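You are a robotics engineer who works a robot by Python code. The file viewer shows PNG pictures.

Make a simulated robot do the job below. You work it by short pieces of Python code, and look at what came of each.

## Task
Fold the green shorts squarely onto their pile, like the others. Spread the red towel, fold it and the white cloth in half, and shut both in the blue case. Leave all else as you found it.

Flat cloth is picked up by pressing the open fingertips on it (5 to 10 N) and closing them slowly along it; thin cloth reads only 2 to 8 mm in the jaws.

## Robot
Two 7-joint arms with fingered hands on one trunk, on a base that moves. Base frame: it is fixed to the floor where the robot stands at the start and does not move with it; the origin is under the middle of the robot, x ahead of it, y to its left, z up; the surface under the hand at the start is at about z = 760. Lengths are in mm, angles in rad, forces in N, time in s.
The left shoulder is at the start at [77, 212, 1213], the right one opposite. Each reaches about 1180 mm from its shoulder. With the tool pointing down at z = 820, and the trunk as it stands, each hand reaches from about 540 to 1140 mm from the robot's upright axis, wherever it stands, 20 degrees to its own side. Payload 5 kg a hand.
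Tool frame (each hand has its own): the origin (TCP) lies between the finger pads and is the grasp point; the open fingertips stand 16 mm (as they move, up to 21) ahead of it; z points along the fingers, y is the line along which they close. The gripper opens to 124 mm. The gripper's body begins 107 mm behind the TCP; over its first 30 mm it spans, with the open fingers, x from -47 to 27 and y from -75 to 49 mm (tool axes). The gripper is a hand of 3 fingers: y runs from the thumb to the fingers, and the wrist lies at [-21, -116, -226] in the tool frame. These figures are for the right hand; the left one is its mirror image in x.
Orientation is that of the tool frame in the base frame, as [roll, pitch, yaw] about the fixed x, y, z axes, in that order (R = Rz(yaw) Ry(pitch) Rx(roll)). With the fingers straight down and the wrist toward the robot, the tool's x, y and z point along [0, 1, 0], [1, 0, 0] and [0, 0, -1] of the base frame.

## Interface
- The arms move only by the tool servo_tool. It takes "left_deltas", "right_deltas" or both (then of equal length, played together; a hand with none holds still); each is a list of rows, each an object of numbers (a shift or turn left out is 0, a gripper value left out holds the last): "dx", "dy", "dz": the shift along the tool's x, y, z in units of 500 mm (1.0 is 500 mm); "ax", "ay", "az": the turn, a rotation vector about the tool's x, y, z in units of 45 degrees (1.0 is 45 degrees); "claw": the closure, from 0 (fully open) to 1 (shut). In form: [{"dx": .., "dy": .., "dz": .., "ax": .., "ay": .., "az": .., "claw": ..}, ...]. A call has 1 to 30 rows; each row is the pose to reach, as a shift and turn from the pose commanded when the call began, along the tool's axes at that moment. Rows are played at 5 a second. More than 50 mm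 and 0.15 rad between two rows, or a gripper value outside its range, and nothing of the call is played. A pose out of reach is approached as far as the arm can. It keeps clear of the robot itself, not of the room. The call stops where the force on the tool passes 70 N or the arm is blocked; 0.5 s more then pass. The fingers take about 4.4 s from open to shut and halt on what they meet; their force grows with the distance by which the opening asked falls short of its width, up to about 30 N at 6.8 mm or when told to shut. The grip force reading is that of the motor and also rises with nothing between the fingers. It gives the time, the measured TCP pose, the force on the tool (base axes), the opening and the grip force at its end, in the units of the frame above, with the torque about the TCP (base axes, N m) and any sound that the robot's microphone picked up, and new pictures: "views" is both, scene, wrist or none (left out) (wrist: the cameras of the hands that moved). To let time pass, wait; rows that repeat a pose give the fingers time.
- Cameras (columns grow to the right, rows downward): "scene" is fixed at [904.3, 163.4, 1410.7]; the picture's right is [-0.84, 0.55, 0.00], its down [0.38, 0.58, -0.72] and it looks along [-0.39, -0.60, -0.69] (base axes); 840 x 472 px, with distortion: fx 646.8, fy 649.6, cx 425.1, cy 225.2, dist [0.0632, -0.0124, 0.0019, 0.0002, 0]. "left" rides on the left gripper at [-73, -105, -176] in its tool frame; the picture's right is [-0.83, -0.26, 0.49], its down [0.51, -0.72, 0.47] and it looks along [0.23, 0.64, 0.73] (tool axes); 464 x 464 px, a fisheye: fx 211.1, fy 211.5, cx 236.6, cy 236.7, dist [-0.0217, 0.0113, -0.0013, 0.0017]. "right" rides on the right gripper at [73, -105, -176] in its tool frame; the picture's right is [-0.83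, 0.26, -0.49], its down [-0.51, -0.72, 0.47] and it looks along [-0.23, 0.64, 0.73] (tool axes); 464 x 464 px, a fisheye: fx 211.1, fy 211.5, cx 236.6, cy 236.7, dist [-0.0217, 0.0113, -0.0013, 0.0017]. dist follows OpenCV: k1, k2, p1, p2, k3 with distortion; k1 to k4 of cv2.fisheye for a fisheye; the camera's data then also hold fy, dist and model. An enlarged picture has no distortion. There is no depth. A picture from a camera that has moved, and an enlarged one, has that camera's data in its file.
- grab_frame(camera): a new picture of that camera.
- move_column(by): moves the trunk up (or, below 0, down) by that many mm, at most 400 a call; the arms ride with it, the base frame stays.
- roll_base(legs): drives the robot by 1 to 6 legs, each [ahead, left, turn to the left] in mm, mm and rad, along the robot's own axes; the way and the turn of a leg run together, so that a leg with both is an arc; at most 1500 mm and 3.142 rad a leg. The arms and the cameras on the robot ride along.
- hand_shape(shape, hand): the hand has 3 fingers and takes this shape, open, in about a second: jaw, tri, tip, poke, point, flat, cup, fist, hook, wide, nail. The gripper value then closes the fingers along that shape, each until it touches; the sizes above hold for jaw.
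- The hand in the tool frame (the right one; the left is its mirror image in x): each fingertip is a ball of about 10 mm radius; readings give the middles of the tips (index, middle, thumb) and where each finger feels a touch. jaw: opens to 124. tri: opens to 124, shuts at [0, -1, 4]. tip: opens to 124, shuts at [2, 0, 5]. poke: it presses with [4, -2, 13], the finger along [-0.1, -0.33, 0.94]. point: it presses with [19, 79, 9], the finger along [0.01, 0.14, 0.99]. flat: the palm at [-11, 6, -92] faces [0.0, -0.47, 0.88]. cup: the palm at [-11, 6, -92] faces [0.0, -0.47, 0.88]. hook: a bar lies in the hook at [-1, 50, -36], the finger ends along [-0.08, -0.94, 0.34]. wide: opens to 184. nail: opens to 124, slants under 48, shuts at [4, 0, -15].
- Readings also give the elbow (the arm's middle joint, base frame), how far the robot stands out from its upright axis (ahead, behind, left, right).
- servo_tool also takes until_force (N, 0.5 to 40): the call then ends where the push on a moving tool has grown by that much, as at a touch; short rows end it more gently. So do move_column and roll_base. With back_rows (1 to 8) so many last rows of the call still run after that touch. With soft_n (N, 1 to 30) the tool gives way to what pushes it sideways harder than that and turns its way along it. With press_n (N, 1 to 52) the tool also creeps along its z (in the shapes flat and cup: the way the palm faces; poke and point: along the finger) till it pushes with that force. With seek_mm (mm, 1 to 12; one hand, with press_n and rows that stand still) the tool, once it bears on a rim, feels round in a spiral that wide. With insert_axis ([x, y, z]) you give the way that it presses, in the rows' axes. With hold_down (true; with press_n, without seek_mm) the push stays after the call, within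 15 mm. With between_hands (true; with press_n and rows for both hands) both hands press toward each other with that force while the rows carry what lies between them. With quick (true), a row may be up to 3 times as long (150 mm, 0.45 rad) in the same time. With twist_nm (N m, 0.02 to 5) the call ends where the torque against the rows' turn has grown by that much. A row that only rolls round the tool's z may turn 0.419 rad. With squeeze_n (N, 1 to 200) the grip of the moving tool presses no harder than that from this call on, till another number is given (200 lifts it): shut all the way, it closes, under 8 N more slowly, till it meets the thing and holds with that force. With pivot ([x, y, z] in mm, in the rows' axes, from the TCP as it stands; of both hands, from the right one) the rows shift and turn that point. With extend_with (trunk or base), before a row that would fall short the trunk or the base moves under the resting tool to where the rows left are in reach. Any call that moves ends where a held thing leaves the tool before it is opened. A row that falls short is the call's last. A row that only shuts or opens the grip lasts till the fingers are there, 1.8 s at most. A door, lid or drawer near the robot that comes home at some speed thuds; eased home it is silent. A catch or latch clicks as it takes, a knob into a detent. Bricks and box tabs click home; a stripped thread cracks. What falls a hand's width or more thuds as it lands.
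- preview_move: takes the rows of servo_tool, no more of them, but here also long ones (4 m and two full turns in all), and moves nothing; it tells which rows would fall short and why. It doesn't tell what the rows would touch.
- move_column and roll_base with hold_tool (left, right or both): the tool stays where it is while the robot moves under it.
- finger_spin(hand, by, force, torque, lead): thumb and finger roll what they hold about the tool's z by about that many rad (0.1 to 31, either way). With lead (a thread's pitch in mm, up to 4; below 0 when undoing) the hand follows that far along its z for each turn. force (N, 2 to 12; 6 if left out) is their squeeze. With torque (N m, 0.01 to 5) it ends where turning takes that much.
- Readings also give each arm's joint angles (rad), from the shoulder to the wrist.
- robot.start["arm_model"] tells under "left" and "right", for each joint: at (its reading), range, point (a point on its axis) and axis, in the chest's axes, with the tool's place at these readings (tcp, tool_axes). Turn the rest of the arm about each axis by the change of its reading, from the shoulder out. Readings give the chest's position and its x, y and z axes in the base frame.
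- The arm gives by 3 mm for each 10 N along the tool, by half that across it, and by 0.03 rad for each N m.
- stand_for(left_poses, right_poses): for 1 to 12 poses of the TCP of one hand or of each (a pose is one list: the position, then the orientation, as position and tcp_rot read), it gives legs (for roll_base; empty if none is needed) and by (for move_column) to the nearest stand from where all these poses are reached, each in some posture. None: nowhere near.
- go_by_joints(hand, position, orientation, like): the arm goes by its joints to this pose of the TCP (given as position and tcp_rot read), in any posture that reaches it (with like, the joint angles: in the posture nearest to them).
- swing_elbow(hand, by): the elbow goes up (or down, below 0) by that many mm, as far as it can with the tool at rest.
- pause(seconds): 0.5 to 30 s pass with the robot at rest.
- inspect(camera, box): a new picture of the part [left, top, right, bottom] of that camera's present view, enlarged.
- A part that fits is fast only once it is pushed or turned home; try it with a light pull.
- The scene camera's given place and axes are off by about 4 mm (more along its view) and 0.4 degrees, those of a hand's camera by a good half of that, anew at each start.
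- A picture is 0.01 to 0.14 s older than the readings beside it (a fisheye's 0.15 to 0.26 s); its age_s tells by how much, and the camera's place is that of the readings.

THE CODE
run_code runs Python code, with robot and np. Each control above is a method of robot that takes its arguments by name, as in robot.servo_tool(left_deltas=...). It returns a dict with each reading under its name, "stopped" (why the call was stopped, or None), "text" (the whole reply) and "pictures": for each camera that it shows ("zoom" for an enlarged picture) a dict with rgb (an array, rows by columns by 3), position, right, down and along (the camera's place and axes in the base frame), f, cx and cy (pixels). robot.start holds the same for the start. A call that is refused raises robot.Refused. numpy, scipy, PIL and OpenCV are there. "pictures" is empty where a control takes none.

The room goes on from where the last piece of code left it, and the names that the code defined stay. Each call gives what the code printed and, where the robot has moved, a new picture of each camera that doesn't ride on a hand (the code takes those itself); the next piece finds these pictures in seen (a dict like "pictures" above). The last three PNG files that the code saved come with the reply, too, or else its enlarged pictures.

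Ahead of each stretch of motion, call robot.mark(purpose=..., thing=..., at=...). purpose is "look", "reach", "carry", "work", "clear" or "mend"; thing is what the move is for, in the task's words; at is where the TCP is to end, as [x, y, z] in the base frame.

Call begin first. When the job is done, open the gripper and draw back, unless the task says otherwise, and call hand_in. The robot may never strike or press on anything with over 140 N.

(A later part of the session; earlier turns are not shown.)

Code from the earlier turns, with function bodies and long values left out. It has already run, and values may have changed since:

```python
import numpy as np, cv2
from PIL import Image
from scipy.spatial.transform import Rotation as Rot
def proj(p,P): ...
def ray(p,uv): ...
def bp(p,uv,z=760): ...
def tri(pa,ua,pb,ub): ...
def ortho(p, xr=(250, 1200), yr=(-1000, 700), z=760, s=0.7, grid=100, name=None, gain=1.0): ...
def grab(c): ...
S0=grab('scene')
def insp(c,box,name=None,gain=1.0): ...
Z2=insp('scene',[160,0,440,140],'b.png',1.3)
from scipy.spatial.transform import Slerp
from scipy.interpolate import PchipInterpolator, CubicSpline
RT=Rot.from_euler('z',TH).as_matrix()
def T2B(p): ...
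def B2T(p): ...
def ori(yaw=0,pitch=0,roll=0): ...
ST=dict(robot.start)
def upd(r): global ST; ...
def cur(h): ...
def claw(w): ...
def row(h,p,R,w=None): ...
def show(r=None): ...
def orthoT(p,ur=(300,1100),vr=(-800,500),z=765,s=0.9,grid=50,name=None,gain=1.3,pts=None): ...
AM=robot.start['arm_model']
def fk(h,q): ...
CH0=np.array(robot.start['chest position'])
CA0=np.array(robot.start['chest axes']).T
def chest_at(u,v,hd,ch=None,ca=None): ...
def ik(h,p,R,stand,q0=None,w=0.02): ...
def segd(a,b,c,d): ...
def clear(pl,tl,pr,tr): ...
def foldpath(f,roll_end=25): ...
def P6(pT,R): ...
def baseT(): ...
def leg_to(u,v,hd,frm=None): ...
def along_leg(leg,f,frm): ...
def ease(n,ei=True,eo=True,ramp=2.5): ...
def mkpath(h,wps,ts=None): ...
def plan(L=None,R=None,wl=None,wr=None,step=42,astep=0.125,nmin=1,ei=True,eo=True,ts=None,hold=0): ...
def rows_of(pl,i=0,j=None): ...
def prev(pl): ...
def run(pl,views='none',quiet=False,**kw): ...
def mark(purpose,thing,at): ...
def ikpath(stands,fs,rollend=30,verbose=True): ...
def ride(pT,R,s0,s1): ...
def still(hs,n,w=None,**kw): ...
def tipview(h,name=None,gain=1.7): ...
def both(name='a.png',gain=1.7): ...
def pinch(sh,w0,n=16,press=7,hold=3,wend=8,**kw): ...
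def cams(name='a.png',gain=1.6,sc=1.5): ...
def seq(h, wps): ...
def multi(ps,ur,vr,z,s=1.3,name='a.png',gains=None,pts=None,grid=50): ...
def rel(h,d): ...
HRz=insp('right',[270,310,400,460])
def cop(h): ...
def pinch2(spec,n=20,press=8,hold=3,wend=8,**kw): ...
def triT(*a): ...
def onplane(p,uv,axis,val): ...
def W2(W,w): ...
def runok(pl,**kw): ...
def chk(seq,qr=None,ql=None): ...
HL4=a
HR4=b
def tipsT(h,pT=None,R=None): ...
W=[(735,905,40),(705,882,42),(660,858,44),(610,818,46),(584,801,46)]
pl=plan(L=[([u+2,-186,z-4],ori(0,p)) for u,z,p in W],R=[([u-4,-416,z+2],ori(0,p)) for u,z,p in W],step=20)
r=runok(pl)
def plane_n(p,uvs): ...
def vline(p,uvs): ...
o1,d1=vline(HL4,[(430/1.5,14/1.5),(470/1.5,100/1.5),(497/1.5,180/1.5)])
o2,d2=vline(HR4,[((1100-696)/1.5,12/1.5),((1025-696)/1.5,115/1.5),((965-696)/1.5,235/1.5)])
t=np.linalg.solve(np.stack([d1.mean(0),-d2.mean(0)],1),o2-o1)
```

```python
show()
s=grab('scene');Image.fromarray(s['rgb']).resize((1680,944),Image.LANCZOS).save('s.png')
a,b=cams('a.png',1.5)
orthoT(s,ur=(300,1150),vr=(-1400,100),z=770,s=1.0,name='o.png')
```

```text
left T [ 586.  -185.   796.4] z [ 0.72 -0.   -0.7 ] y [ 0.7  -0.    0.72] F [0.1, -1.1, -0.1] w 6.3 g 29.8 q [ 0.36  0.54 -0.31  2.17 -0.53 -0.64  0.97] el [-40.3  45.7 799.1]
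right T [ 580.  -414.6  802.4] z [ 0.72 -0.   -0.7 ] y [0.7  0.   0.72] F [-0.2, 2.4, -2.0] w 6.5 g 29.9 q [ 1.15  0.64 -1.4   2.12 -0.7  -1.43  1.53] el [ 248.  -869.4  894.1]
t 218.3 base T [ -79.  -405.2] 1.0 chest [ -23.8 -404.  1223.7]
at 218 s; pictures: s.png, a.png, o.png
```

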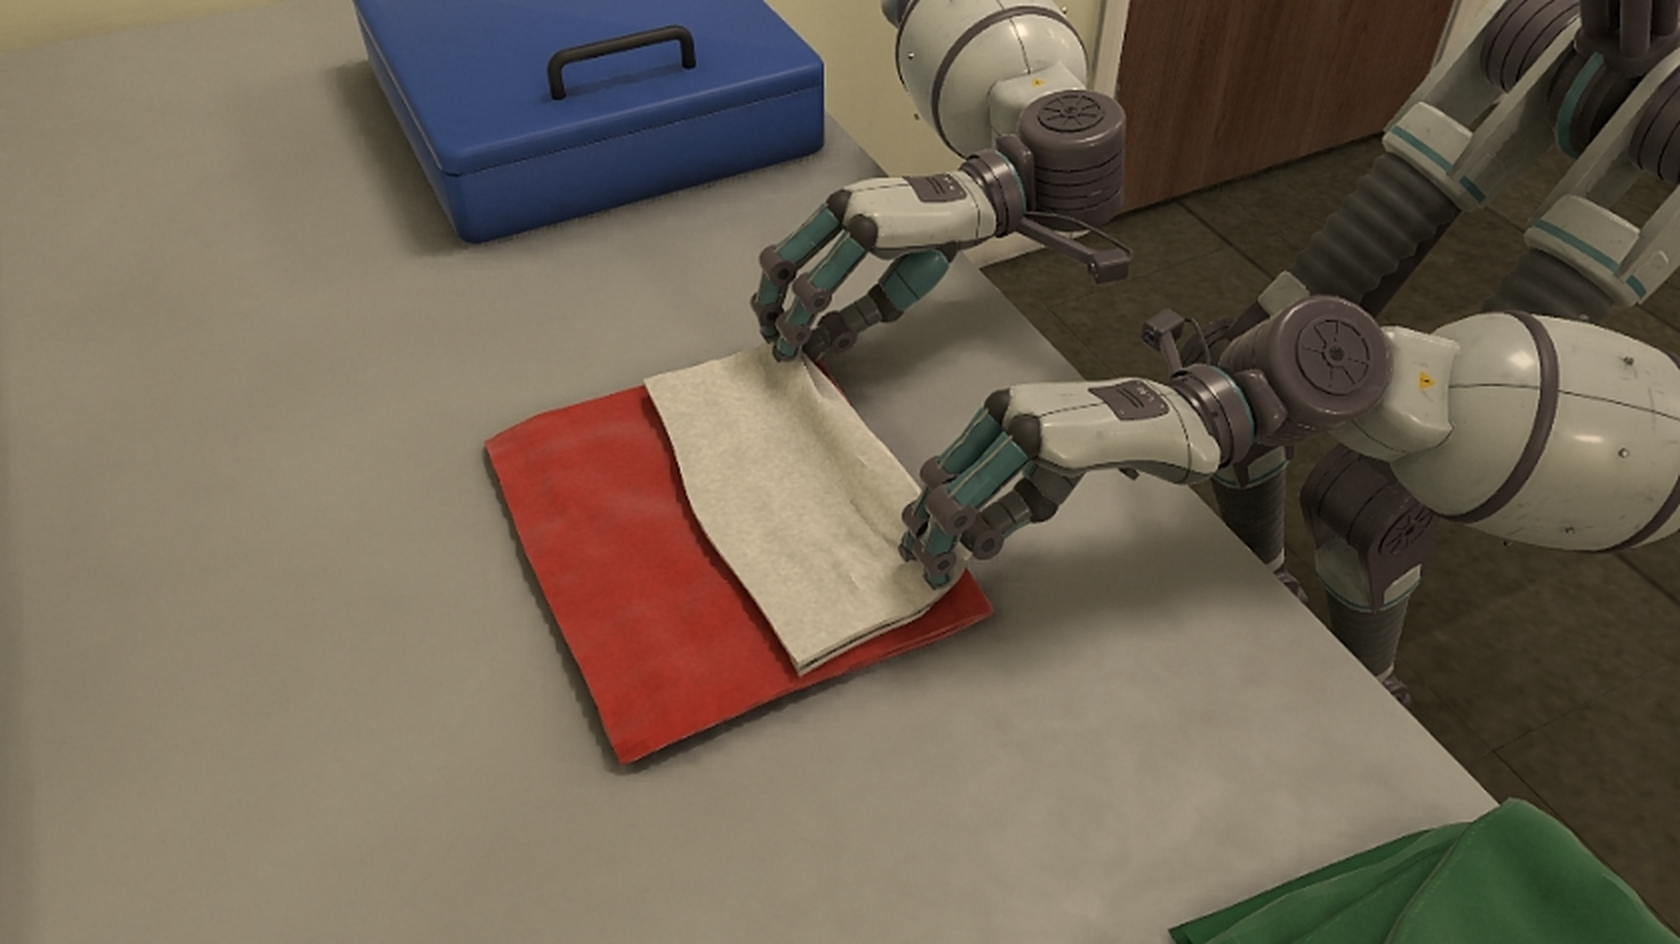

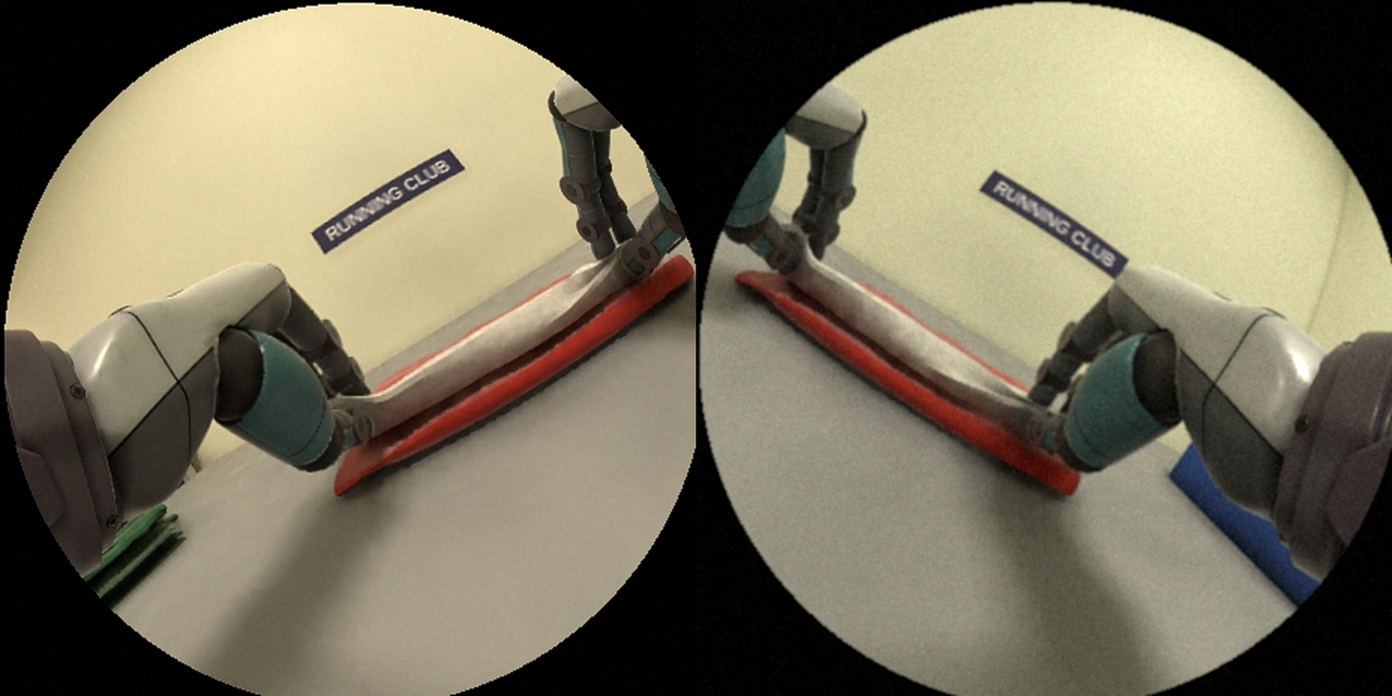

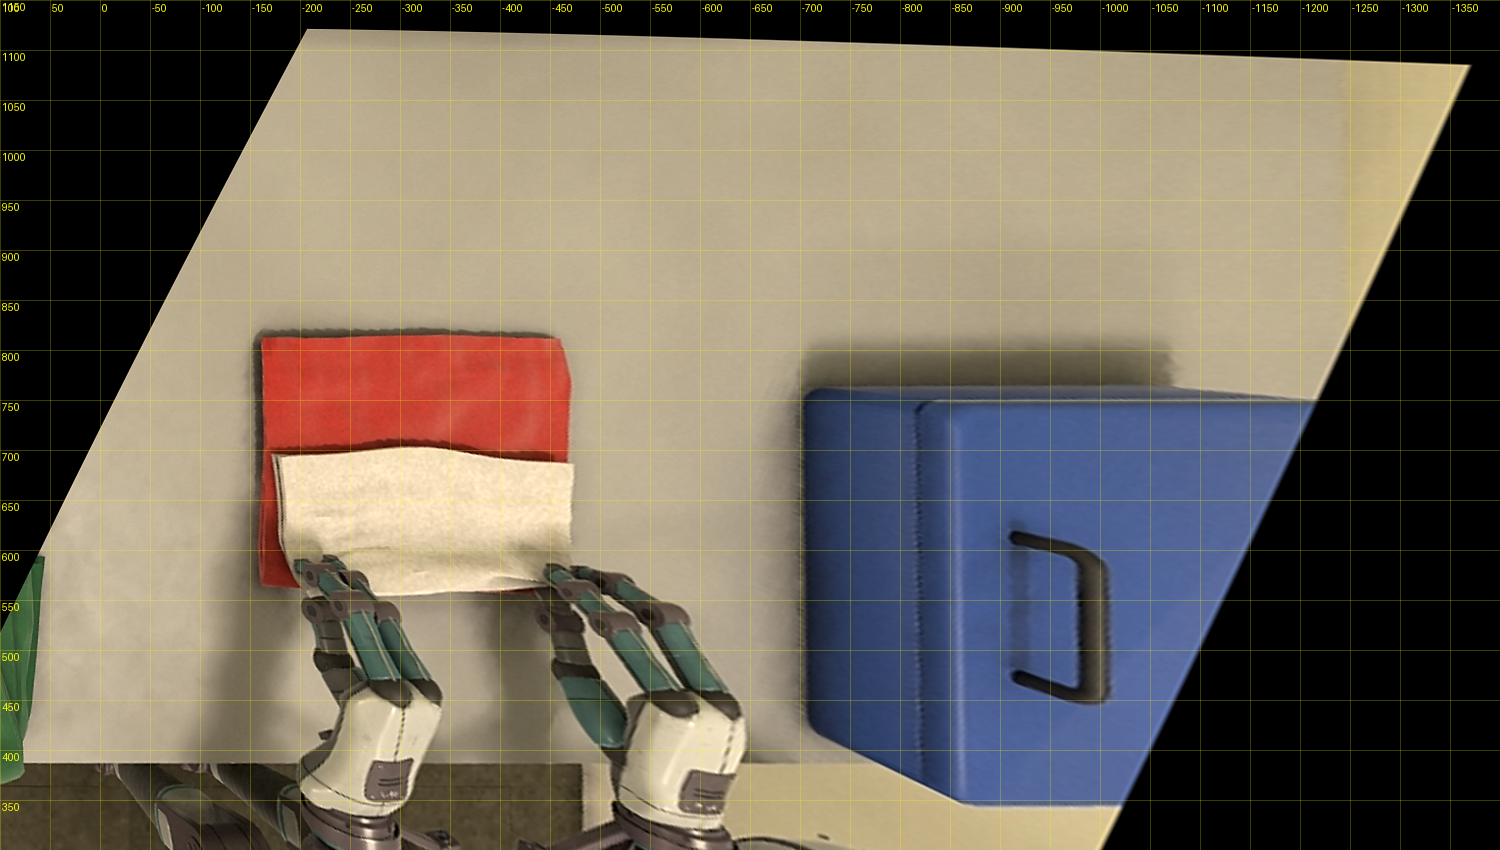

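```python
print(np.round(AM['right']['range'],2));print(np.round(AM['left']['range'],2))
print(CH0,np.round(CA0,3),B2T(chest_at(*baseT())[0]))
print([k for k in ST.keys()])
q=ST['right_joint angles'];a,B,pts=fk('right',q)
print(np.round((pts-a)@B))
HV,HZ=-1048.,833.
def lidrot(phi): return Rot.from_euler('x',phi,degrees=True).as_matrix()   # table frame: +v -> +z
def lidp(p,phi):
    h=np.array([0,HV,HZ]);return h+lidrot(phi)@(np.array(p,float)-h)
def gripR(side,alpha,beta=0,gam=0):
    # table frame; z forward pitched down alpha, yawed beta (left +); side=+1: tool y to the left
    z=np.array([1,0,0.]);y=np.array([0,side,0.]);x=np.cross(y,z);R=np.array([x,y,z]).T
    return Rot.from_euler('x',gam,degrees=True).as_matrix()@Rot.from_euler('z',beta,degrees=True).as_matrix()@Rot.from_euler('y',alpha,degrees=True).as_matrix()@R
def sweep(h,stand,G,R0,q0,phis=(0,20,40,60,80,95,110),rho=lambda f:f,verbose=True):
    out=[];q=q0
    for f in phis:
        p=lidp(G,f);R=RT@lidrot(rho(f))@R0
        q,e,an,pts=ik(h,T2B(p),R,stand,q);out.append((f,q,e,an,pts))
        if verbose:print('  ',f,np.round(p),np.round(q,2),e,an,'el',np.round(pts[3]),'wr',np.round(pts[5]))
    return out
for nm,h,st,side,al in[('A','right',(-79,-405,1),-1,30),('B','right',(-79,-405,1),1,30),('A2','right',(-150,-650,0),-1,30),('B2','right',(-150,-650,0),1,30),('C','left',(-150,-800,-20),1,30)]:
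    print(nm);sweep(h,st,[545,-748,890],gripR(side,al),ST[h+'_joint angles'])
```

```text
[[-1.15  2.97]
 [-0.4   2.57]
 [-2.57  2.57]
 [ 0.03  2.51]
 [-2.86  2.86]
 [-2.01  2.01]
 [-3.    3.  ]]
[[-1.15  2.97]
 [-0.4   2.57]
 [-2.57  2.57]
 [ 0.03  2.51]
 [-2.86  2.86]
 [-2.01  2.01]
 [-3.    3.  ]]
[5.9600e+01 1.0000e-01 1.2228e+03] [[ 0.873 -0.     0.487]
 [ 0.     1.     0.   ]
 [-0.487  0.     0.873]] [ -19.4 -404.1 1222.8]
['stopped', 'text', 'time', 'left_position', 'left_tcp_rot', 'left_force', 'left_moment', 'left_width', 'left_finger_force', 'left_shape', 'left_fingertips', 'left_joint angles', 'left_elbow', 'right_position', 'right_tcp_rot', 'right_force', 'right_moment', 'right_width', 'right_finger_force', 'right_shape', 'right_fingertips', 'right_joint angles', 'right_elbow', 'trunk travel left (down, up)', 'robot x, y, heading', 'stands out', 'chest position', 'chest axes', 'pictures', 'arm_model', "left joints allow a turn about the tool's z of", "right joints allow a turn about the tool's z of", 'left_mean force', 'right_mean force', 'right_touch', 'right hand out of reach, approached as far as the arm can', 'left_touch']
[[-119. -112. -706.]
 [-203. -112. -705.]
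 [-287. -129. -590.]
 [-455. -167. -301.]
 [-318. -152. -252.]
 [ -21. -116. -225.]
 [ -21.  -83. -182.]]
A
   0 [ 545. -748.  890.] [ 0.47  0.69 -0.34  2.39 -0.47 -1.67  2.41] 0.0 0.0 el [  28. -911.  836.] wr [ 339. -632.  984.]
   20 [ 545. -786.  989.] [ 0.56  0.67  0.03  2.48  0.05 -1.77  2.37] 4.0 0.003 el [  62. -911.  840.] wr [ 343. -710. 1117.]
   40 [ 545. -855. 1070.] [ 0.7   0.61  0.41  2.41  0.54 -1.91  2.34] 0.0 0.0 el [ 111. -900.  843.] wr [ 339. -827. 1216.]
   60 [ 545. -947. 1121.] [ 0.82  0.65  0.66  2.17  0.9  -1.98  2.38] 0.0 0.0 el [ 146. -921.  873.] wr [ 339. -971. 1269.]
   80 [  545. -1052.  1138.] [ 0.88  0.73  0.8   1.84  1.16 -1.98  2.42] 0.0 0.0 el [ 153. -952.  906.] wr [  339. -1125.  1269.]
   95 [  545. -1131.  1127.] [ 0.92  0.78  0.87  1.56  1.28 -1.98  2.42] 0.0 0.0 el [ 156. -970.  929.] wr [  339. -1235.  1234.]
   110 [  545. -1204.  1095.] [ 0.97  0.84  0.9   1.23  1.37 -1.98  2.39] 0.0 0.0 el [ 160. -989.  957.] wr [  339. -1332.  1172.]
B
   0 [ 545. -748.  890.] [ 1.53  1.6  -1.52  2.22 -0.83  0.02  0.85] 0.2 0.002 el [   29. -1094.  1204.] wr [ 360. -863. 1022.]
   20 [ 545. -786.  989.] [ 2.08  1.74 -1.9   2.15  0.09  0.35  0.24] 0.0 0.0 el [  -35. -1094.  1201.] wr [ 360. -939. 1073.]
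   40 [ 545. -855. 1070.] [ 2.16  1.81 -1.9   2.    0.32  0.65  0.36] 0.0 0.0 el [  -67. -1090.  1195.] wr [  360. -1028.  1096.]
   60 [ 545. -947. 1121.] [ 2.22  1.81 -1.94  1.79  0.55  0.91  0.5 ] 0.0 0.0 el [  -70. -1089.  1189.] wr [  360. -1119.  1087.]
   80 [  545. -1052.  1138.] [ 2.23  1.76 -2.04  1.55  0.82  1.16  0.66] 0.0 0.0 el [  -45. -1092.  1188.] wr [  360. -1201.  1047.]
   95 [  545. -1131.  1127.] [ 2.2   1.68 -2.16  1.36  1.07  1.35  0.8 ] 0.0 0.0 el [   -7. -1094.  1191.] wr [  360. -1252.  1000.]
   110 [  545. -1204.  1095.] [ 2.07  1.54 -2.25  1.16  1.41  1.54  0.99] 0.0 0.0 el [   50. -1092.  1190.] wr [  360. -1288.   942.]
A2
   0 [ 545. -748.  890.] [ 0.87  0.26 -0.8   2.09 -0.77 -1.91  2.35] 0.0 0.0 el [ 117. -959.  784.] wr [ 339. -632.  984.]
   20 [ 545. -786.  989.] [ 0.9   0.17 -0.51  2.28 -0.52 -1.98  2.28] 0.0 0.0 el [ 138. -925.  787.] wr [ 339. -709. 1117.]
   40 [ 545. -855. 1070.] [ 0.98 -0.24  0.03  2.37 -0.46 -1.98  1.87] 0.0 0.0 el [ 169. -750.  814.] wr [ 339. -827. 1216.]
   60 [ 545. -947. 1121.] [ 1.19 -0.37  0.48  2.35 -0.28 -1.98  1.76] 22.9 0.118 el [ 235. -703.  881.] wr [ 340. -952. 1232.]
   80 [  545. -1052.  1138.] [ 1.43 -0.37  0.89  2.22 -0.15 -1.98  1.72] 49.1 0.245 el [ 304. -714.  956.] wr [  354. -1072.  1213.]
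   95 [  545. -1131.  1127.] [ 2.38 -0.18  1.8   2.01 -1.07 -1.98  0.95] 0.0 0.0 el [ 384. -809. 1348.] wr [  339. -1235.  1234.]
   110 [  545. -1204.  1095.] [ 2.46  0.1   1.99  1.81 -1.19 -1.98  1.  ] 0.0 0.0 el [ 371. -940. 1376.] wr [  339. -1332.  1172.]
B2
   0 [ 545. -748.  890.] [ 2.22  0.94 -2.23  2.22 -0.27 -0.55  0.59] 0.0 0.0 el [  233. -1231.  1234.] wr [ 360. -864. 1021.]
   20 [ 545. -786.  989.] [ 2.04  1.21 -1.88  2.25 -0.51 -0.29  0.94] 0.0 0.0 el [  128. -1297.  1194.] wr [ 360. -939. 1073.]
   40 [ 545. -855. 1070.] [ 2.14  1.38 -1.93  2.21 -1.6  -0.33  2.28] 0.1 0.001 el [   52. -1325.  1208.] wr [  360. -1028.  1096.]
   60 [ 545. -947. 1121.] [ 2.16  1.5  -1.95  2.1  -1.95 -0.6   2.9 ] 0.0 0.0 el [   -7. -1337.  1205.] wr [  360. -1119.  1087.]
   80 [  545. -1052.  1138.] [ 2.63  1.53 -2.54  2.02 -1.76 -0.95  2.97] 15.7 0.098 el [  -22. -1339.  1209.] wr [  350. -1168.  1040.]
   95 [  545. -1131.  1127.] [ 2.55  1.54 -2.54  2.   -1.58 -1.15  2.97] 33.2 0.219 el [  -27. -1339.  1203.] wr [  335. -1180.  1004.]
   110 [  545. -1204.  1095.] [ 0.22  1.03  0.19  2.01 -1.57 -0.62  2.97] 46.5 0.334 el [ -107. -1274.   971.] wr [  326. -1184.   997.]
C
   0 [ 545. -748.  890.] [ 0.49 -0.26 -0.11  2.22 -1.21 -1.39  1.98] 0.0 0.0 el [ -22. -755.  751.] wr [ 339. -864.  984.]
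   20 [ 545. -786.  989.] [ 0.62 -0.26 -0.25  2.18 -1.5  -1.43  1.73] 0.0 0.0 el [  29. -778.  759.] wr [ 339. -927. 1038.]
   40 [ 545. -855. 1070.] [ 0.74 -0.26 -0.38  2.07 -1.75 -1.42  1.5 ] 0.0 0.0 el [  75. -802.  774.] wr [  339. -1004.  1067.]
   60 [ 545. -947. 1121.] [ 0.84 -0.27 -0.5   1.91 -1.93 -1.37  1.31] 0.0 0.0 el [ 112. -825.  792.] wr [  339. -1087.  1068.]
   80 [  545. -1052.  1138.] [ 0.92 -0.29 -0.6   1.7  -2.05 -1.3   1.17] 0.0 0.0 el [ 138. -845.  810.] wr [  339. -1165.  1041.]
   95 [  545. -1131.  1127.] [ 0.97 -0.3  -0.66  1.54 -2.12 -1.25  1.08] 0.0 0.0 el [ 151. -857.  822.] wr [  339. -1215.  1003.]
   110 [  545. -1204.  1095.] [ 1.01 -0.31 -0.71  1.36 -2.17 -1.19  1.  ] 0.0 0.0 el [ 161. -866.  832.] wr [  339. -1253.   954.]
at 218 s; pictures: none, as the robot has not moved
```

```python
qr=ST['right_joint angles']
def test(h,st,side,al,be,r0,r1,G=(560,-748,890),verbose=False,q0=None):
    o=sweep(h,st,G,gripR(side,al,be),ST[h+'_joint angles'] if q0 is None else q0,rho=lambda f:r0+(r1-r0)*f/110,verbose=verbose)
    Q=np.array([x[1] for x in o]);e=max(x[2] for x in o)
    rg=np.array(AM[h]['range']);m=np.minimum(Q-rg[:,0],rg[:,1]-Q).min(0)
    wall=min(min(x[4][5][1],x[4][3][1]) for x in o)+1347-55
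    return e,np.round(m,2),round(wall),round(Q[:,1].max(),2),round(min(x[4][3][2] for x in o))
for st in[(-79,-405,1),(-200,-350,0),(-100,-350,-25)]:
    for al in(25,45,65):
        for be in(0,-20):
            for r1 in(55,75):
                print(st,'A',al,be,r1,test('right',st,-1,al,be,0,r1))
    for al in(20,35):
        for be in (0,-20):
            for r0 in(0,35):
                print(st,'B',al,be,r0,test('right',st,1,al,be,r0,110))
```

```text
(-79, -405, 1) A 25 0 55 (0.0, array([1.65, 1.14, 1.75, 0.05, 1.96, 0.27, 0.46]), 92, np.float64(0.84), 851)
(-79, -405, 1) A 25 0 75 (0.0, array([1.65, 1.14, 1.72, 0.05, 1.84, 0.18, 0.46]), 44, np.float64(0.82), 851)
(-79, -405, 1) A 25 -20 55 (0.0, array([1.29, 0.41, 1.47, 0.13, 2.1 , 0.03, 0.5 ]), 130, np.float64(0.53), 787)
(-79, -405, 1) A 25 -20 75 (0.0, array([0.95, 0.26, 1.21, 0.14, 1.89, 0.03, 0.5 ]), 62, np.float64(0.53), 780)
(-79, -405, 1) A 45 0 55 (0.0, array([1.77, 0.99, 1.9 , 0.1 , 1.86, 0.03, 0.65]), 36, np.float64(0.98), 815)
(-79, -405, 1) A 45 0 75 (0.0, array([1.77, 0.99, 1.9 , 0.11, 1.67, 0.03, 0.7 ]), -22, np.float64(0.98), 815)
(-79, -405, 1) A 45 -20 55 (0.0, array([1.02, 0.2 , 1.34, 0.2 , 1.81, 0.03, 1.06]), 66, np.float64(0.36), 756)
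(-79, -405, 1) A 45 -20 75 (0.0, array([0.75, 0.12, 1.05, 0.2 , 1.53, 0.03, 1.06]), -8, np.float64(0.47), 756)
(-79, -405, 1) A 65 0 55 (0.0, array([0.84, 0.11, 1.16, 0.24, 1.67, 0.03, 1.7 ]), -6, np.float64(0.48), 758)
(-79, -405, 1) A 65 0 75 (0.0, array([0.63, 0.08, 0.79, 0.25, 1.35, 0.03, 1.7 ]), -71, np.float64(0.66), 758)
(-79, -405, 1) A 65 -20 55 (0.0, array([0.85, 0.1 , 1.24, 0.34, 1.48, 0.03, 1.61]), 13, np.float64(0.46), 773)
(-79, -405, 1) A 65 -20 75 (0.0, array([0.58, 0.06, 0.74, 0.35, 1.06, 0.03, 1.61]), -62, np.float64(0.68), 773)
(-79, -405, 1) B 20 0 0 (62.1, array([0.03, 0.39, 0.16, 0.33, 0.67, 0.43, 0.03]), 186, np.float64(2.17), 1030)
(-79, -405, 1) B 20 0 35 (62.1, array([0.03, 0.47, 0.11, 0.45, 0.8 , 0.45, 0.03]), 186, np.float64(2.1), 1030)
(-79, -405, 1) B 20 -20 0 (35.4, array([0.03, 0.42, 0.09, 0.18, 1.24, 0.98, 0.03]), 10, np.float64(2.15), 1067)
(-79, -405, 1) B 20 -20 35 (16.3, array([0.03, 0.51, 0.09, 0.26, 1.23, 1.24, 0.03]), 10, np.float64(2.05), 1049)
(-79, -405, 1) B 35 0 0 (0.0, array([1.04, 0.82, 0.66, 0.34, 1.48, 0.41, 1.53]), -11, np.float64(1.75), 1174)
(-79, -405, 1) B 35 0 35 (88.3, array([0.03, 0.14, 0.18, 0.53, 0.41, 0.11, 0.03]), 186, np.float64(2.43), 1022)
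(-79, -405, 1) B 35 -20 0 (0.0, array([1.44, 0.72, 1.07, 0.2 , 1.8 , 0.7 , 1.64]), -33, np.float64(1.85), 1183)
(-79, -405, 1) B 35 -20 35 (46.3, array([0.03, 0.42, 0.03, 0.35, 0.9 , 0.71, 0.03]), -33, np.float64(2.15), 1086)
(-200, -350, 0) A 25 0 55 (0.0, array([1.88, 1.15, 2.14, 0.36, 1.94, 0.45, 0.47]), 92, np.float64(0.96), 867)
(-200, -350, 0) A 25 0 75 (0.0, array([1.75, 1.15, 2.13, 0.36, 1.84, 0.41, 0.47]), 44, np.float64(0.93), 867)
(-200, -350, 0) A 25 -20 55 (0.0, array([1.6 , 0.94, 2.11, 0.46, 2.26, 0.06, 0.47]), 130, np.float64(0.79), 828)
(-200, -350, 0) A 25 -20 75 (0.1, array([1.48, 0.94, 2.11, 0.45, 2.21, 0.03, 0.47]), 62, np.float64(0.9), 828)
(-200, -350, 0) A 45 0 55 (0.0, array([1.49, 1.06, 2.22, 0.44, 2.13, 0.12, 0.86]), 36, np.float64(0.93), 862)
(-200, -350, 0) A 45 0 75 (0.0, array([1.25, 1.06, 2.16, 0.44, 2.06, 0.07, 0.86]), -22, np.float64(0.94), 862)
(-200, -350, 0) A 45 -20 55 (0.0, array([1.05, 0.45, 1.62, 0.54, 2.14, 0.03, 0.8 ]), 66, np.float64(0.57), 828)
(-200, -350, 0) A 45 -20 75 (3.9, array([0.78, 0.36, 1.33, 0.13, 1.93, 0.03, 0.8 ]), -3, np.float64(0.85), 828)
(-200, -350, 0) A 65 0 55 (6.7, array([0.85, 1.16, 2.01, 0.12, 1.88, 0.03, 0.87]), 3, np.float64(1.05), 936)
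(-200, -350, 0) A 65 0 75 (35.9, array([0.93, 1.16, 2.01, 0.12, 1.81, 0.03, 0.89]), -24, np.float64(0.99), 936)
(-200, -350, 0) A 65 -20 55 (17.1, array([0.75, 0.28, 1.43, 0.12, 1.75, 0.03, 1.43]), 34, np.float64(0.79), 814)
(-200, -350, 0) A 65 -20 75 (50.0, array([0.7 , 0.24, 1.04, 0.12, 1.56, 0.03, 1.43]), 0, np.float64(0.84), 814)
(-200, -350, 0) B 20 0 0 (0.1, array([1.66, 1.26, 1.93, 0.66, 2.18, 0.99, 1.66]), 36, np.float64(1.31), 999)
(-200, -350, 0) B 20 0 35 (88.1, array([0.03, 0.77, 0.03, 0.79, 0.67, 0.96, 0.03]), 203, np.float64(1.79), 1129)
(-200, -350, 0) B 20 -20 0 (72.2, array([0.03, 0.61, 0.13, 0.5 , 0.69, 1.21, 0.03]), 160, np.float64(1.96), 1134)
(-200, -350, 0) B 20 -20 35 (72.2, array([0.03, 0.77, 0.09, 0.59, 1.18, 1.33, 0.03]), 160, np.float64(1.8), 1134)
(-200, -350, 0) B 35 0 0 (10.9, array([1.46, 1.1 , 1.27, 0.12, 1.91, 0.5 , 1.47]), 4, np.float64(1.47), 1072)
(-200, -350, 0) B 35 0 35 (110.7, array([0.03, 0.74, 0.03, 0.76, 0.56, 0.96, 0.03]), 214, np.float64(1.82), 1120)
(-200, -350, 0) B 35 -20 0 (2.9, array([0.16, 1.03, 0.03, 0.13, 1.48, 0.52, 1.26]), -29, np.float64(1.54), 1103)
(-200, -350, 0) B 35 -20 35 (2.9, array([1.44, 1.27, 2.08, 0.13, 2.33, 0.58, 1.15]), -29, np.float64(1.3), 1057)
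(-100, -350, -25) A 25 0 55 (0.0, array([1.57, 0.87, 1.78, 0.35, 2.04, 0.39, 0.62]), 92, np.float64(0.59), 821)
(-100, -350, -25) A 25 0 75 (0.0, array([1.49, 0.87, 1.78, 0.35, 1.93, 0.33, 0.62]), 44, np.float64(0.54), 821)
(-100, -350, -25) A 25 -20 55 (0.0, array([1.44, 0.64, 1.76, 0.45, 2.16, 0.03, 0.56]), 130, np.float64(0.39), 800)
(-100, -350, -25) A 25 -20 75 (0.0, array([1.33, 0.55, 1.76, 0.44, 2.1 , 0.03, 0.52]), 62, np.float64(0.55), 800)
(-100, -350, -25) A 45 0 55 (0.0, array([1.33, 0.75, 1.85, 0.42, 2.19, 0.06, 0.97]), 36, np.float64(0.5), 829)
(-100, -350, -25) A 45 0 75 (0.0, array([1.2 , 0.72, 1.85, 0.42, 2.06, 0.03, 0.97]), -22, np.float64(0.52), 829)
(-100, -350, -25) A 45 -20 55 (0.0, array([1.05, 0.06, 1.69, 0.52, 2.11, 0.03, 0.88]), 66, np.float64(0.18), 813)
(-100, -350, -25) A 45 -20 75 (19.5, array([0.84, 0.03, 1.28, 0.34, 1.9 , 0.03, 0.88]), -8, np.float64(0.31), 813)
(-100, -350, -25) A 65 0 55 (13.0, array([0.83, 0.03, 1.42, 0.22, 1.99, 0.03, 1.36]), -6, np.float64(0.36), 827)
(-100, -350, -25) A 65 0 75 (31.3, array([0.81, 0.03, 1.02, 0.12, 1.79, 0.03, 1.36]), -34, np.float64(0.44), 827)
(-100, -350, -25) A 65 -20 55 (28.2, array([0.78, 0.03, 1.41, 0.12, 1.74, 0.03, 1.44]), 26, np.float64(0.35), 812)
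(-100, -350, -25) A 65 -20 75 (44.9, array([0.75, 0.03, 1.02, 0.12, 1.53, 0.03, 1.44]), -10, np.float64(0.4), 812)
(-100, -350, -25) B 20 0 0 (0.0, array([1.47, 1.14, 1.24, 0.63, 1.89, 1.03, 1.69]), 36, np.float64(0.99), 990)
(-100, -350, -25) B 20 0 35 (0.0, array([1.65, 1.11, 1.86, 0.76, 2.35, 1.04, 1.64]), 36, np.float64(0.82), 909)
(-100, -350, -25) B 20 -20 0 (0.0, array([0.9 , 1.3 , 0.48, 0.48, 2.26, 1.17, 1.44]), 10, np.float64(1.14), 1070)
(-100, -350, -25) B 20 -20 35 (0.0, array([1.61, 1.2 , 1.48, 0.56, 1.83, 1.17, 1.19]), 10, np.float64(0.98), 993)
(-100, -350, -25) B 35 0 0 (3.9, array([1.1 , 0.96, 0.89, 0.12, 1.82, 0.49, 1.45]), -6, np.float64(1.02), 1051)
(-100, -350, -25) B 35 0 35 (3.9, array([1.3 , 0.95, 1.59, 0.13, 2.37, 0.5 , 1.43]), -6, np.float64(0.9), 982)
(-100, -350, -25) B 35 -20 0 (0.1, array([0.56, 1.15, 0.15, 0.37, 2.27, 0.67, 1.3 ]), -33, np.float64(1.13), 1104)
(-100, -350, -25) B 35 -20 35 (0.1, array([1.33, 1.1 , 1.29, 0.37, 2.12, 0.71, 1.18]), -33, np.float64(1.03), 1049)
at 218 s; pictures: none, as the robot has not moved
```

```python
for st in[(-79,-405,-25),(-79,-405,-32),(-120,-390,-25),(-140,-400,-25),(-110,-350,-25)]:
    print('STAND',st)
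    o=sweep('right',st,[555,-748,890],gripR(1,22,0),[.9,.9,-1.2,1.9,-.8,-.3,.8],phis=(0,30,60,90,110))
    seq=[(st,([590,-415,780],ori(0,0)),([595,-190,772],ori(0,0))),
         (st,([640,-415,1050],ori(0,35)),([640,-190,1050],ori(0,35))),
         (st,([720,-760,1130],ori(-10,40)),([720,-535,1130],ori(-10,40))),
         (st,([760,-980,1000],ori(-15,40)),([760,-755,1000],ori(-15,40))),
         (st,([620,-980,880],ori(-15,30)),([620,-755,880],ori(-15,30))),
         (st,([525,-980,805],ori(-15,15)),([525,-755,805],ori(-15,15)))]
    chk(seq)
```

```text
07] 0.0 0.0 el [  -73. -1043.   971.] wr [ 354. -969. 1065.]
   60 [ 555. -947. 1121.] [ 1.03  0.81 -0.31  1.69 -0.48  0.71  1.17] 0.0 0.0 el [  -61. -1020.   936.] wr [  354. -1096.  1073.]
   90 [  555. -1105.  1133.] [ 1.06  0.71 -0.17  1.36 -0.22  0.82  1.34] 0.0 0.0 el [  -25. -1002.   919.] wr [  354. -1209.  1017.]
   110 [  555. -1204.  1095.] [ 1.11  0.64 -0.13  1.1  -0.1   0.86  1.47] 0.0 0.0 el [   6. -991.  915.] wr [  354. -1263.   951.]
   [ 590 -415  780] [ 595 -190  772] [ 1.33  0.08 -1.26  1.77  0.31 -1.51  0.95] 0.0 [ 0.1   0.89  0.25  2.26  0.46 -1.33  0.83] 0.0 225 elR [ 225. -786.  896.]
   [ 640 -415 1050] [ 640 -190 1050] [ 1.51  0.07 -1.19  2.02 -0.01 -1.49  1.  ] 0.0 [ 0.21  0.9   0.55  2.48  0.33 -1.29  0.79] 17.2 225 elR [ 274. -805.  967.]
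   [ 720 -760 1130] [ 720 -535 1130] [ 1.59  0.5  -0.92  1.9   0.24 -1.14  0.88] 0.0 [ 1.15  0.37 -0.32  2.23 -0.16 -1.57  0.55] 0.0 224 elR [ 171. -981. 1030.]
   [ 760 -980 1000] [ 760 -755 1000] [ 1.49  0.64 -0.9   1.55  0.24 -0.69  0.83] 0.0 [ 1.17  0.14 -0.57  1.77 -0.42 -1.24  0.74] 0.0 222 elR [  101. -1014.  1008.]
   [ 620 -980  880] [ 620 -755  880] [ 1.28  0.87 -0.92  1.8   0.28 -0.75  0.91] 0.0 [ 0.95  0.1  -0.67  1.93 -0.5  -1.4   0.79] 0.0 223 elR [  -22. -1048.   991.]
   [ 525 -980  805] [ 525 -755  805] [ 1.25  1.   -0.99  1.88  0.51 -0.84  0.83] 0.0 [ 0.84  0.03 -0.7   1.96 -0.44 -1.58  0.77] 0.0 224 elR [  -74. -1066.  1016.]
STAND (-79, -405, -32)
   0 [ 555. -748.  890.] [ 1.66  0.83 -1.53  1.94 -1.37  0.19  1.22] 0.1 0.0 el [  -29. -1073.  1072.] wr [ 354. -864.  994.]
   30 [ 555. -817. 1032.] [ 1.32  0.82 -0.88  1.86 -0.75  0.51  0.99] 0.0 0.0 el [  -76. -1047.   990.] wr [ 354. -969. 1065.]
   60 [ 555. -947. 1121.] [ 1.22  0.75 -0.57  1.62 -0.37  0.7   1.08] 0.0 0.0 el [  -69. -1028.   958.] wr [  354. -1096.  1073.]
   90 [  555. -1105.  1133.] [ 1.23  0.65 -0.42  1.28 -0.11  0.82  1.25] 0.0 0.0 el [  -35. -1011.   942.] wr [  354. -1209.  1017.]
   110 [  555. -1204.  1095.] [ 1.26  0.58 -0.38  1.01  0.02  0.89  1.4 ] 0.0 0.0 el [  -2. -999.  938.] wr [  354. -1263.   951.]
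   [ 590 -415  780] [ 595 -190  772] [ 1.32 -0.04 -1.3   1.7   0.31 -1.48  0.89] 0.0 [-0.08  0.75  0.5   2.29  0.47 -1.33  0.75] 0.0 225 elR [ 202. -768.  894.]
   [ 640 -415 1050] [ 640 -190 1050] [ 1.49 -0.05 -1.21  1.95 -0.02 -1.43  0.95] 0.0 [ 0.06  0.78  0.82  2.48  0.42 -1.26  0.67] 26.7 225 elR [ 247. -789.  960.]
   [ 720 -760 1130] [ 720 -535 1130] [ 1.6   0.34 -0.94  1.82  0.23 -1.11  0.82] 0.0 [ 1.12  0.66 -0.32  2.29 -0.06 -1.62  0.75] 0.1 224 elR [ 161. -958. 1021.]
   [ 760 -980 1000] [ 760 -755 1000] [ 1.53  0.47 -0.93  1.46  0.26 -0.67  0.75] 0.0 [ 1.19  0.36 -0.61  1.85 -0.34 -1.33  0.89] 0.0 222 elR [ 100. -992. 1000.]
   [ 620 -980  880] [ 620 -755  880] [ 1.34  0.7  -0.95  1.73  0.31 -0.75  0.8 ] 0.0 [ 0.99  0.31 -0.7   2.   -0.42 -1.5   0.94] 0.0 223 elR [  -24. -1025.   968.]
   [ 525 -980  805] [ 525 -755  805] [ 1.31  0.83 -1.02  1.81  0.53 -0.87  0.73] 0.0 [ 0.9   0.23 -0.73  2.03 -0.34 -1.67  0.93] 0.0 224 elR [  -79. -1045.   986.]
STAND (-120, -390, -25)
   0 [ 555. -748.  890.] [ 1.58  0.92 -1.41  1.9  -1.27  0.22  1.11] 0.2 0.0 el [  -38. -1059.  1065.] wr [ 354. -864.  994.]
   30 [ 555. -817. 1032.] [ 1.27  0.91 -0.8   1.81 -0.67  0.51  0.93] 0.0 0.0 el [  -79. -1041.  1002.] wr [ 354. -969. 1065.]
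   60 [ 555. -947. 1121.] [ 1.19  0.83 -0.51  1.57 -0.3   0.71  1.03] 0.0 0.0 el [  -72. -1024.   973.] wr [  354. -1096.  1073.]
   90 [  555. -1105.  1133.] [ 1.21  0.74 -0.37  1.21 -0.05  0.85  1.22] 0.0 0.0 el [  -36. -1007.   958.] wr [  354. -1209.  1017.]
   110 [  555. -1204.  1095.] [ 1.26  0.66 -0.34  0.92  0.06  0.92  1.38] 0.0 0.0 el [   2. -994.  956.] wr [  354. -1263.   951.]
   [ 590 -415  780] [ 595 -190  772] [ 1.36  0.06 -1.23  1.67  0.35 -1.45  0.9 ] 0.0 [ 0.24  0.93  0.14  2.17  0.48 -1.33  0.85] 0.0 225 elR [ 197. -768.  908.]
   [ 640 -415 1050] [ 640 -190 1050] [ 1.52  0.07 -1.15  1.93  0.01 -1.4   0.97] 0.0 [ 0.31  0.95  0.42  2.44  0.26 -1.31  0.85] 0.0 225 elR [ 236. -791.  972.]
   [ 720 -760 1130] [ 720 -535 1130] [ 1.62  0.46 -0.91  1.77  0.25 -1.07  0.84] 0.0 [ 1.2   0.4  -0.35  2.12 -0.14 -1.5   0.59] 0.0 224 elR [ 149. -954. 1036.]
   [ 760 -980 1000] [ 760 -755 1000] [ 1.54  0.57 -0.91  1.39  0.28 -0.62  0.78] 0.0 [ 1.24  0.14 -0.58  1.65 -0.39 -1.18  0.78] 0.0 222 elR [  95. -984. 1017.]
   [ 620 -980  880] [ 620 -755  880] [ 1.34  0.8  -0.93  1.68  0.32 -0.71  0.84] 0.0 [ 1.02  0.11 -0.67  1.83 -0.45 -1.36  0.82] 0.0 223 elR [  -27. -1023.   989.]
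   [ 525 -980  805] [ 525 -755  805] [ 1.3   0.93 -1.    1.77  0.55 -0.82  0.77] 0.0 [ 0.92  0.05 -0.69  1.87 -0.38 -1.54  0.79] 0.0 224 elR [  -79. -1044.  1009.]
STAND (-140, -400, -25)
   0 [ 555. -748.  890.] [ 1.65  0.88 -1.5   1.86 -1.22  0.18  1.1 ] 0.2 0.0 el [  -31. -1066.  1078.] wr [ 354. -864.  994.]
   30 [ 555. -817. 1032.] [ 1.33  0.88 -0.87  1.78 -0.65  0.49  0.91] 0.0 0.0 el [  -78. -1050.  1008.] wr [ 354. -969. 1065.]
   60 [ 555. -947. 1121.] [ 1.24  0.82 -0.56  1.54 -0.28  0.69  1.  ] 0.0 0.0 el [  -74. -1034.   978.] wr [  354. -1096.  1073.]
   90 [  555. -1105.  1133.] [ 1.25  0.72 -0.42  1.19 -0.03  0.84  1.19] 0.0 0.0 el [  -41. -1016.   963.] wr [  354. -1209.  1017.]
   110 [  555. -1204.  1095.] [ 1.3   0.64 -0.38  0.9   0.09  0.92  1.35] 0.0 0.0 el [   -4. -1002.   961.] wr [  354. -1263.   951.]
   [ 590 -415  780] [ 595 -190  772] [ 1.37  0.02 -1.22  1.6   0.34 -1.43  0.88] 0.0 [ 0.26  0.94  0.14  2.12  0.5  -1.31  0.83] 0.0 225 elR [ 188. -761.  911.]
   [ 640 -415 1050] [ 640 -190 1050] [ 1.53  0.03 -1.14  1.86  0.01 -1.37  0.96] 0.0 [ 0.32  0.95  0.42  2.39  0.28 -1.27  0.83] 0.0 225 elR [ 224. -785.  974.]
   [ 720 -760 1130] [ 720 -535 1130] [ 1.63  0.41 -0.91  1.72  0.24 -1.06  0.83] 0.0 [ 1.2   0.41 -0.33  2.08 -0.11 -1.46  0.58] 0.0 224 elR [ 146. -949. 1036.]
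   [ 760 -980 1000] [ 760 -755 1000] [ 1.55  0.52 -0.91  1.34  0.27 -0.62  0.76] 0.0 [ 1.25  0.15 -0.55  1.62 -0.37 -1.15  0.76] 0.0 222 elR [  95. -980. 1017.]
   [ 620 -980  880] [ 620 -755  880] [ 1.35  0.75 -0.93  1.64  0.31 -0.72  0.83] 0.0 [ 1.02  0.12 -0.63  1.81 -0.43 -1.33  0.8 ] 0.0 223 elR [  -26. -1024.   983.]
   [ 525 -980  805] [ 525 -755  805] [ 1.32  0.88 -0.99  1.73  0.54 -0.85  0.75] 0.0 [ 0.92  0.06 -0.65  1.86 -0.35 -1.52  0.77] 0.0 224 elR [  -79. -1046.  1000.]
STAND (-110, -350, -25)
   0 [ 555. -748.  890.] [ 1.52  0.97 -1.32  1.87 -1.06  0.29  0.88] 0.0 0.0 el [  -54. -1023.  1060.] wr [ 354. -864.  994.]
   30 [ 555. -817. 1032.] [ 1.3   0.97 -0.84  1.76 -0.51  0.56  0.8 ] 0.0 0.0 el [  -85. -1013.  1024.] wr [ 354. -969. 1065.]
   60 [ 555. -947. 1121.] [ 1.25  0.91 -0.6   1.49 -0.15  0.78  0.94] 0.0 0.0 el [  -74. -1003.  1004.] wr [  354. -1096.  1073.]
   90 [  555. -1105.  1133.] [ 1.29  0.8  -0.51  1.1   0.08  0.94  1.18] 0.0 0.0 el [ -29. -988.  991.] wr [  354. -1209.  1017.]
   110 [  555. -1204.  1095.] [ 1.37  0.7  -0.49  0.76  0.18  1.03  1.37] 0.0 0.0 el [  22. -972.  992.] wr [  354. -1263.   951.]
   [ 590 -415  780] [ 595 -190  772] [ 1.38  0.15 -1.23  1.73  0.38 -1.43  0.9 ] 0.0 [ 0.33  0.88  0.04  2.2   0.41 -1.41  0.88] 0.0 225 elR [ 192. -766.  913.]
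   [ 640 -415 1050] [ 640 -190 1050] [ 1.52  0.16 -1.14  1.98  0.05 -1.38  0.97] 0.0 [ 0.43  0.95  0.26  2.48  0.19 -1.4   0.89] 0.0 225 elR [ 228. -788.  974.]
   [ 720 -760 1130] [ 720 -535 1130] [ 1.62  0.53 -0.91  1.77  0.31 -1.01  0.83] 0.0 [ 1.25  0.37 -0.44  2.08 -0.19 -1.53  0.64] 0.0 224 elR [ 135. -938. 1044.]
   [ 760 -980 1000] [ 760 -755 1000] [ 1.56  0.62 -0.93  1.36  0.35 -0.56  0.74] 0.0 [ 1.29  0.11 -0.65  1.58 -0.41 -1.2   0.85] 0.0 222 elR [  92. -958. 1029.]
   [ 620 -980  880] [ 620 -755  880] [ 1.35  0.85 -0.94  1.63  0.39 -0.64  0.81] 0.0 [ 1.08  0.08 -0.74  1.76 -0.47 -1.38  0.88] 0.0 223 elR [ -32. -995. 1005.]
   [ 525 -980  805] [ 525 -755  805] [ 1.33  0.98 -1.03  1.72  0.62 -0.75  0.72] 0.0 [ 0.97  0.01 -0.75  1.79 -0.39 -1.56  0.85] 0.0 224 elR [  -83. -1014.  1027.]
at 218 s; pictures: none, as the robot has not moved
```

```python
S1=(-120,-390,-25)
RB=RT@gripR(1,22,0)
pre,Rpre=ride([465,-735,985],RB,S1,baseT());print(pre)
W=[(0,2,46,12),(1,4,46,20),(1,6,46,22),(-2,7,46,22),(-12,8,46,22),(-26,8,46,22),(-40,10,46,22),(-50,17,42,24),(-53,33,36,30),(-48,56,29,38)]
pl={}
for h in('left','right'):
    p0=B2T(cur(h)[0]);pl[h]=[(T2B(p0+[a,0,b]),ori(0,c),w) for a,b,c,w in W]
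# onward
pL=B2T(pl['left'][-1][0]);pR=B2T(pl['right'][-1][0])
Rend=Slerp([0,1],Rot.from_matrix([ori(0,29),Rpre]))(0.72).as_matrix()
sl=Slerp([0,1],Rot.from_matrix([ori(0,29),Rend]));ang=np.linalg.norm(Rot.from_matrix(ori(0,29).T@Rend).as_rotvec());n=int(np.ceil(ang/0.13))+1;print(ang,n)
ss=ease(n,False,True,2.0)
spR=PchipInterpolator([0,.35,1],[pR,pR+[14,-8,68],pre],axis=0);spL=PchipInterpolator([0,.3,1],[pL,pL+[14,0,34],[580,-190,905]],axis=0)
for s in ss:
    pl['right'].append((T2B(spR(s)),sl(min(s,1)).as_matrix(),50))
    pl['left'].append((T2B(spL(s)),ori(0,29-19*s),60))
prev(pl)
mark('clear','white cloth',pre)
r=runok(pl)
s=grab('scene');a,b=cams('a.png',1.5)
multi([s,a],(480,900),(-560,-60),772,s=1.6,name='o.png',gains=[1.3,1.5])
```

```text
[ 598.03219309 -458.84149063  985.        ]
1.4335474938095831 13
23 rows; every row is in reach
left fingertips at the last pose, as now bent (base frame): [[569.0, -264.0, 903.0], [568.0, -241.0, 903.0], [549.0, -256.0, 903.0]]
right fingertips at the last pose, as now bent (base frame): [[543.0, -507.0, 980.0], [555.0, -517.0, 1001.0], [541.0, -531.0, 981.0]]
left T [ 579.6 -189.9  905.1] z [ 0.18 -0.   -0.98] y [0.98 0.   0.18] F [0.0, 0.5, 0.1] w 58.2 g 0.1 q [ 0.89  0.68 -0.39  2.29  0.38 -1.56  0.69] el [160.7  99.9 873.1]
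right T [ 597.3 -459.4  985.5] z [ 0.86  0.19 -0.48] y [-0.02  0.94  0.35] F [-1.0, 1.3, -1.9] w 47.5 g 0.1 q [ 1.74  1.09 -1.56  2.3  -0.13 -0.42  0.49] el [  241.2 -1020.5  1130. ]
t 223.4 base T [ -79.  -405.2] 1.0 chest [ -23.8 -403.8 1223.2]
  > left joints allow a turn about the tool's z of: [4.189, -0.698]
  > right joints allow a turn about the tool's z of: [3.665, -1.047]
at 223 s; pictures: scene, a.png, o.png
```

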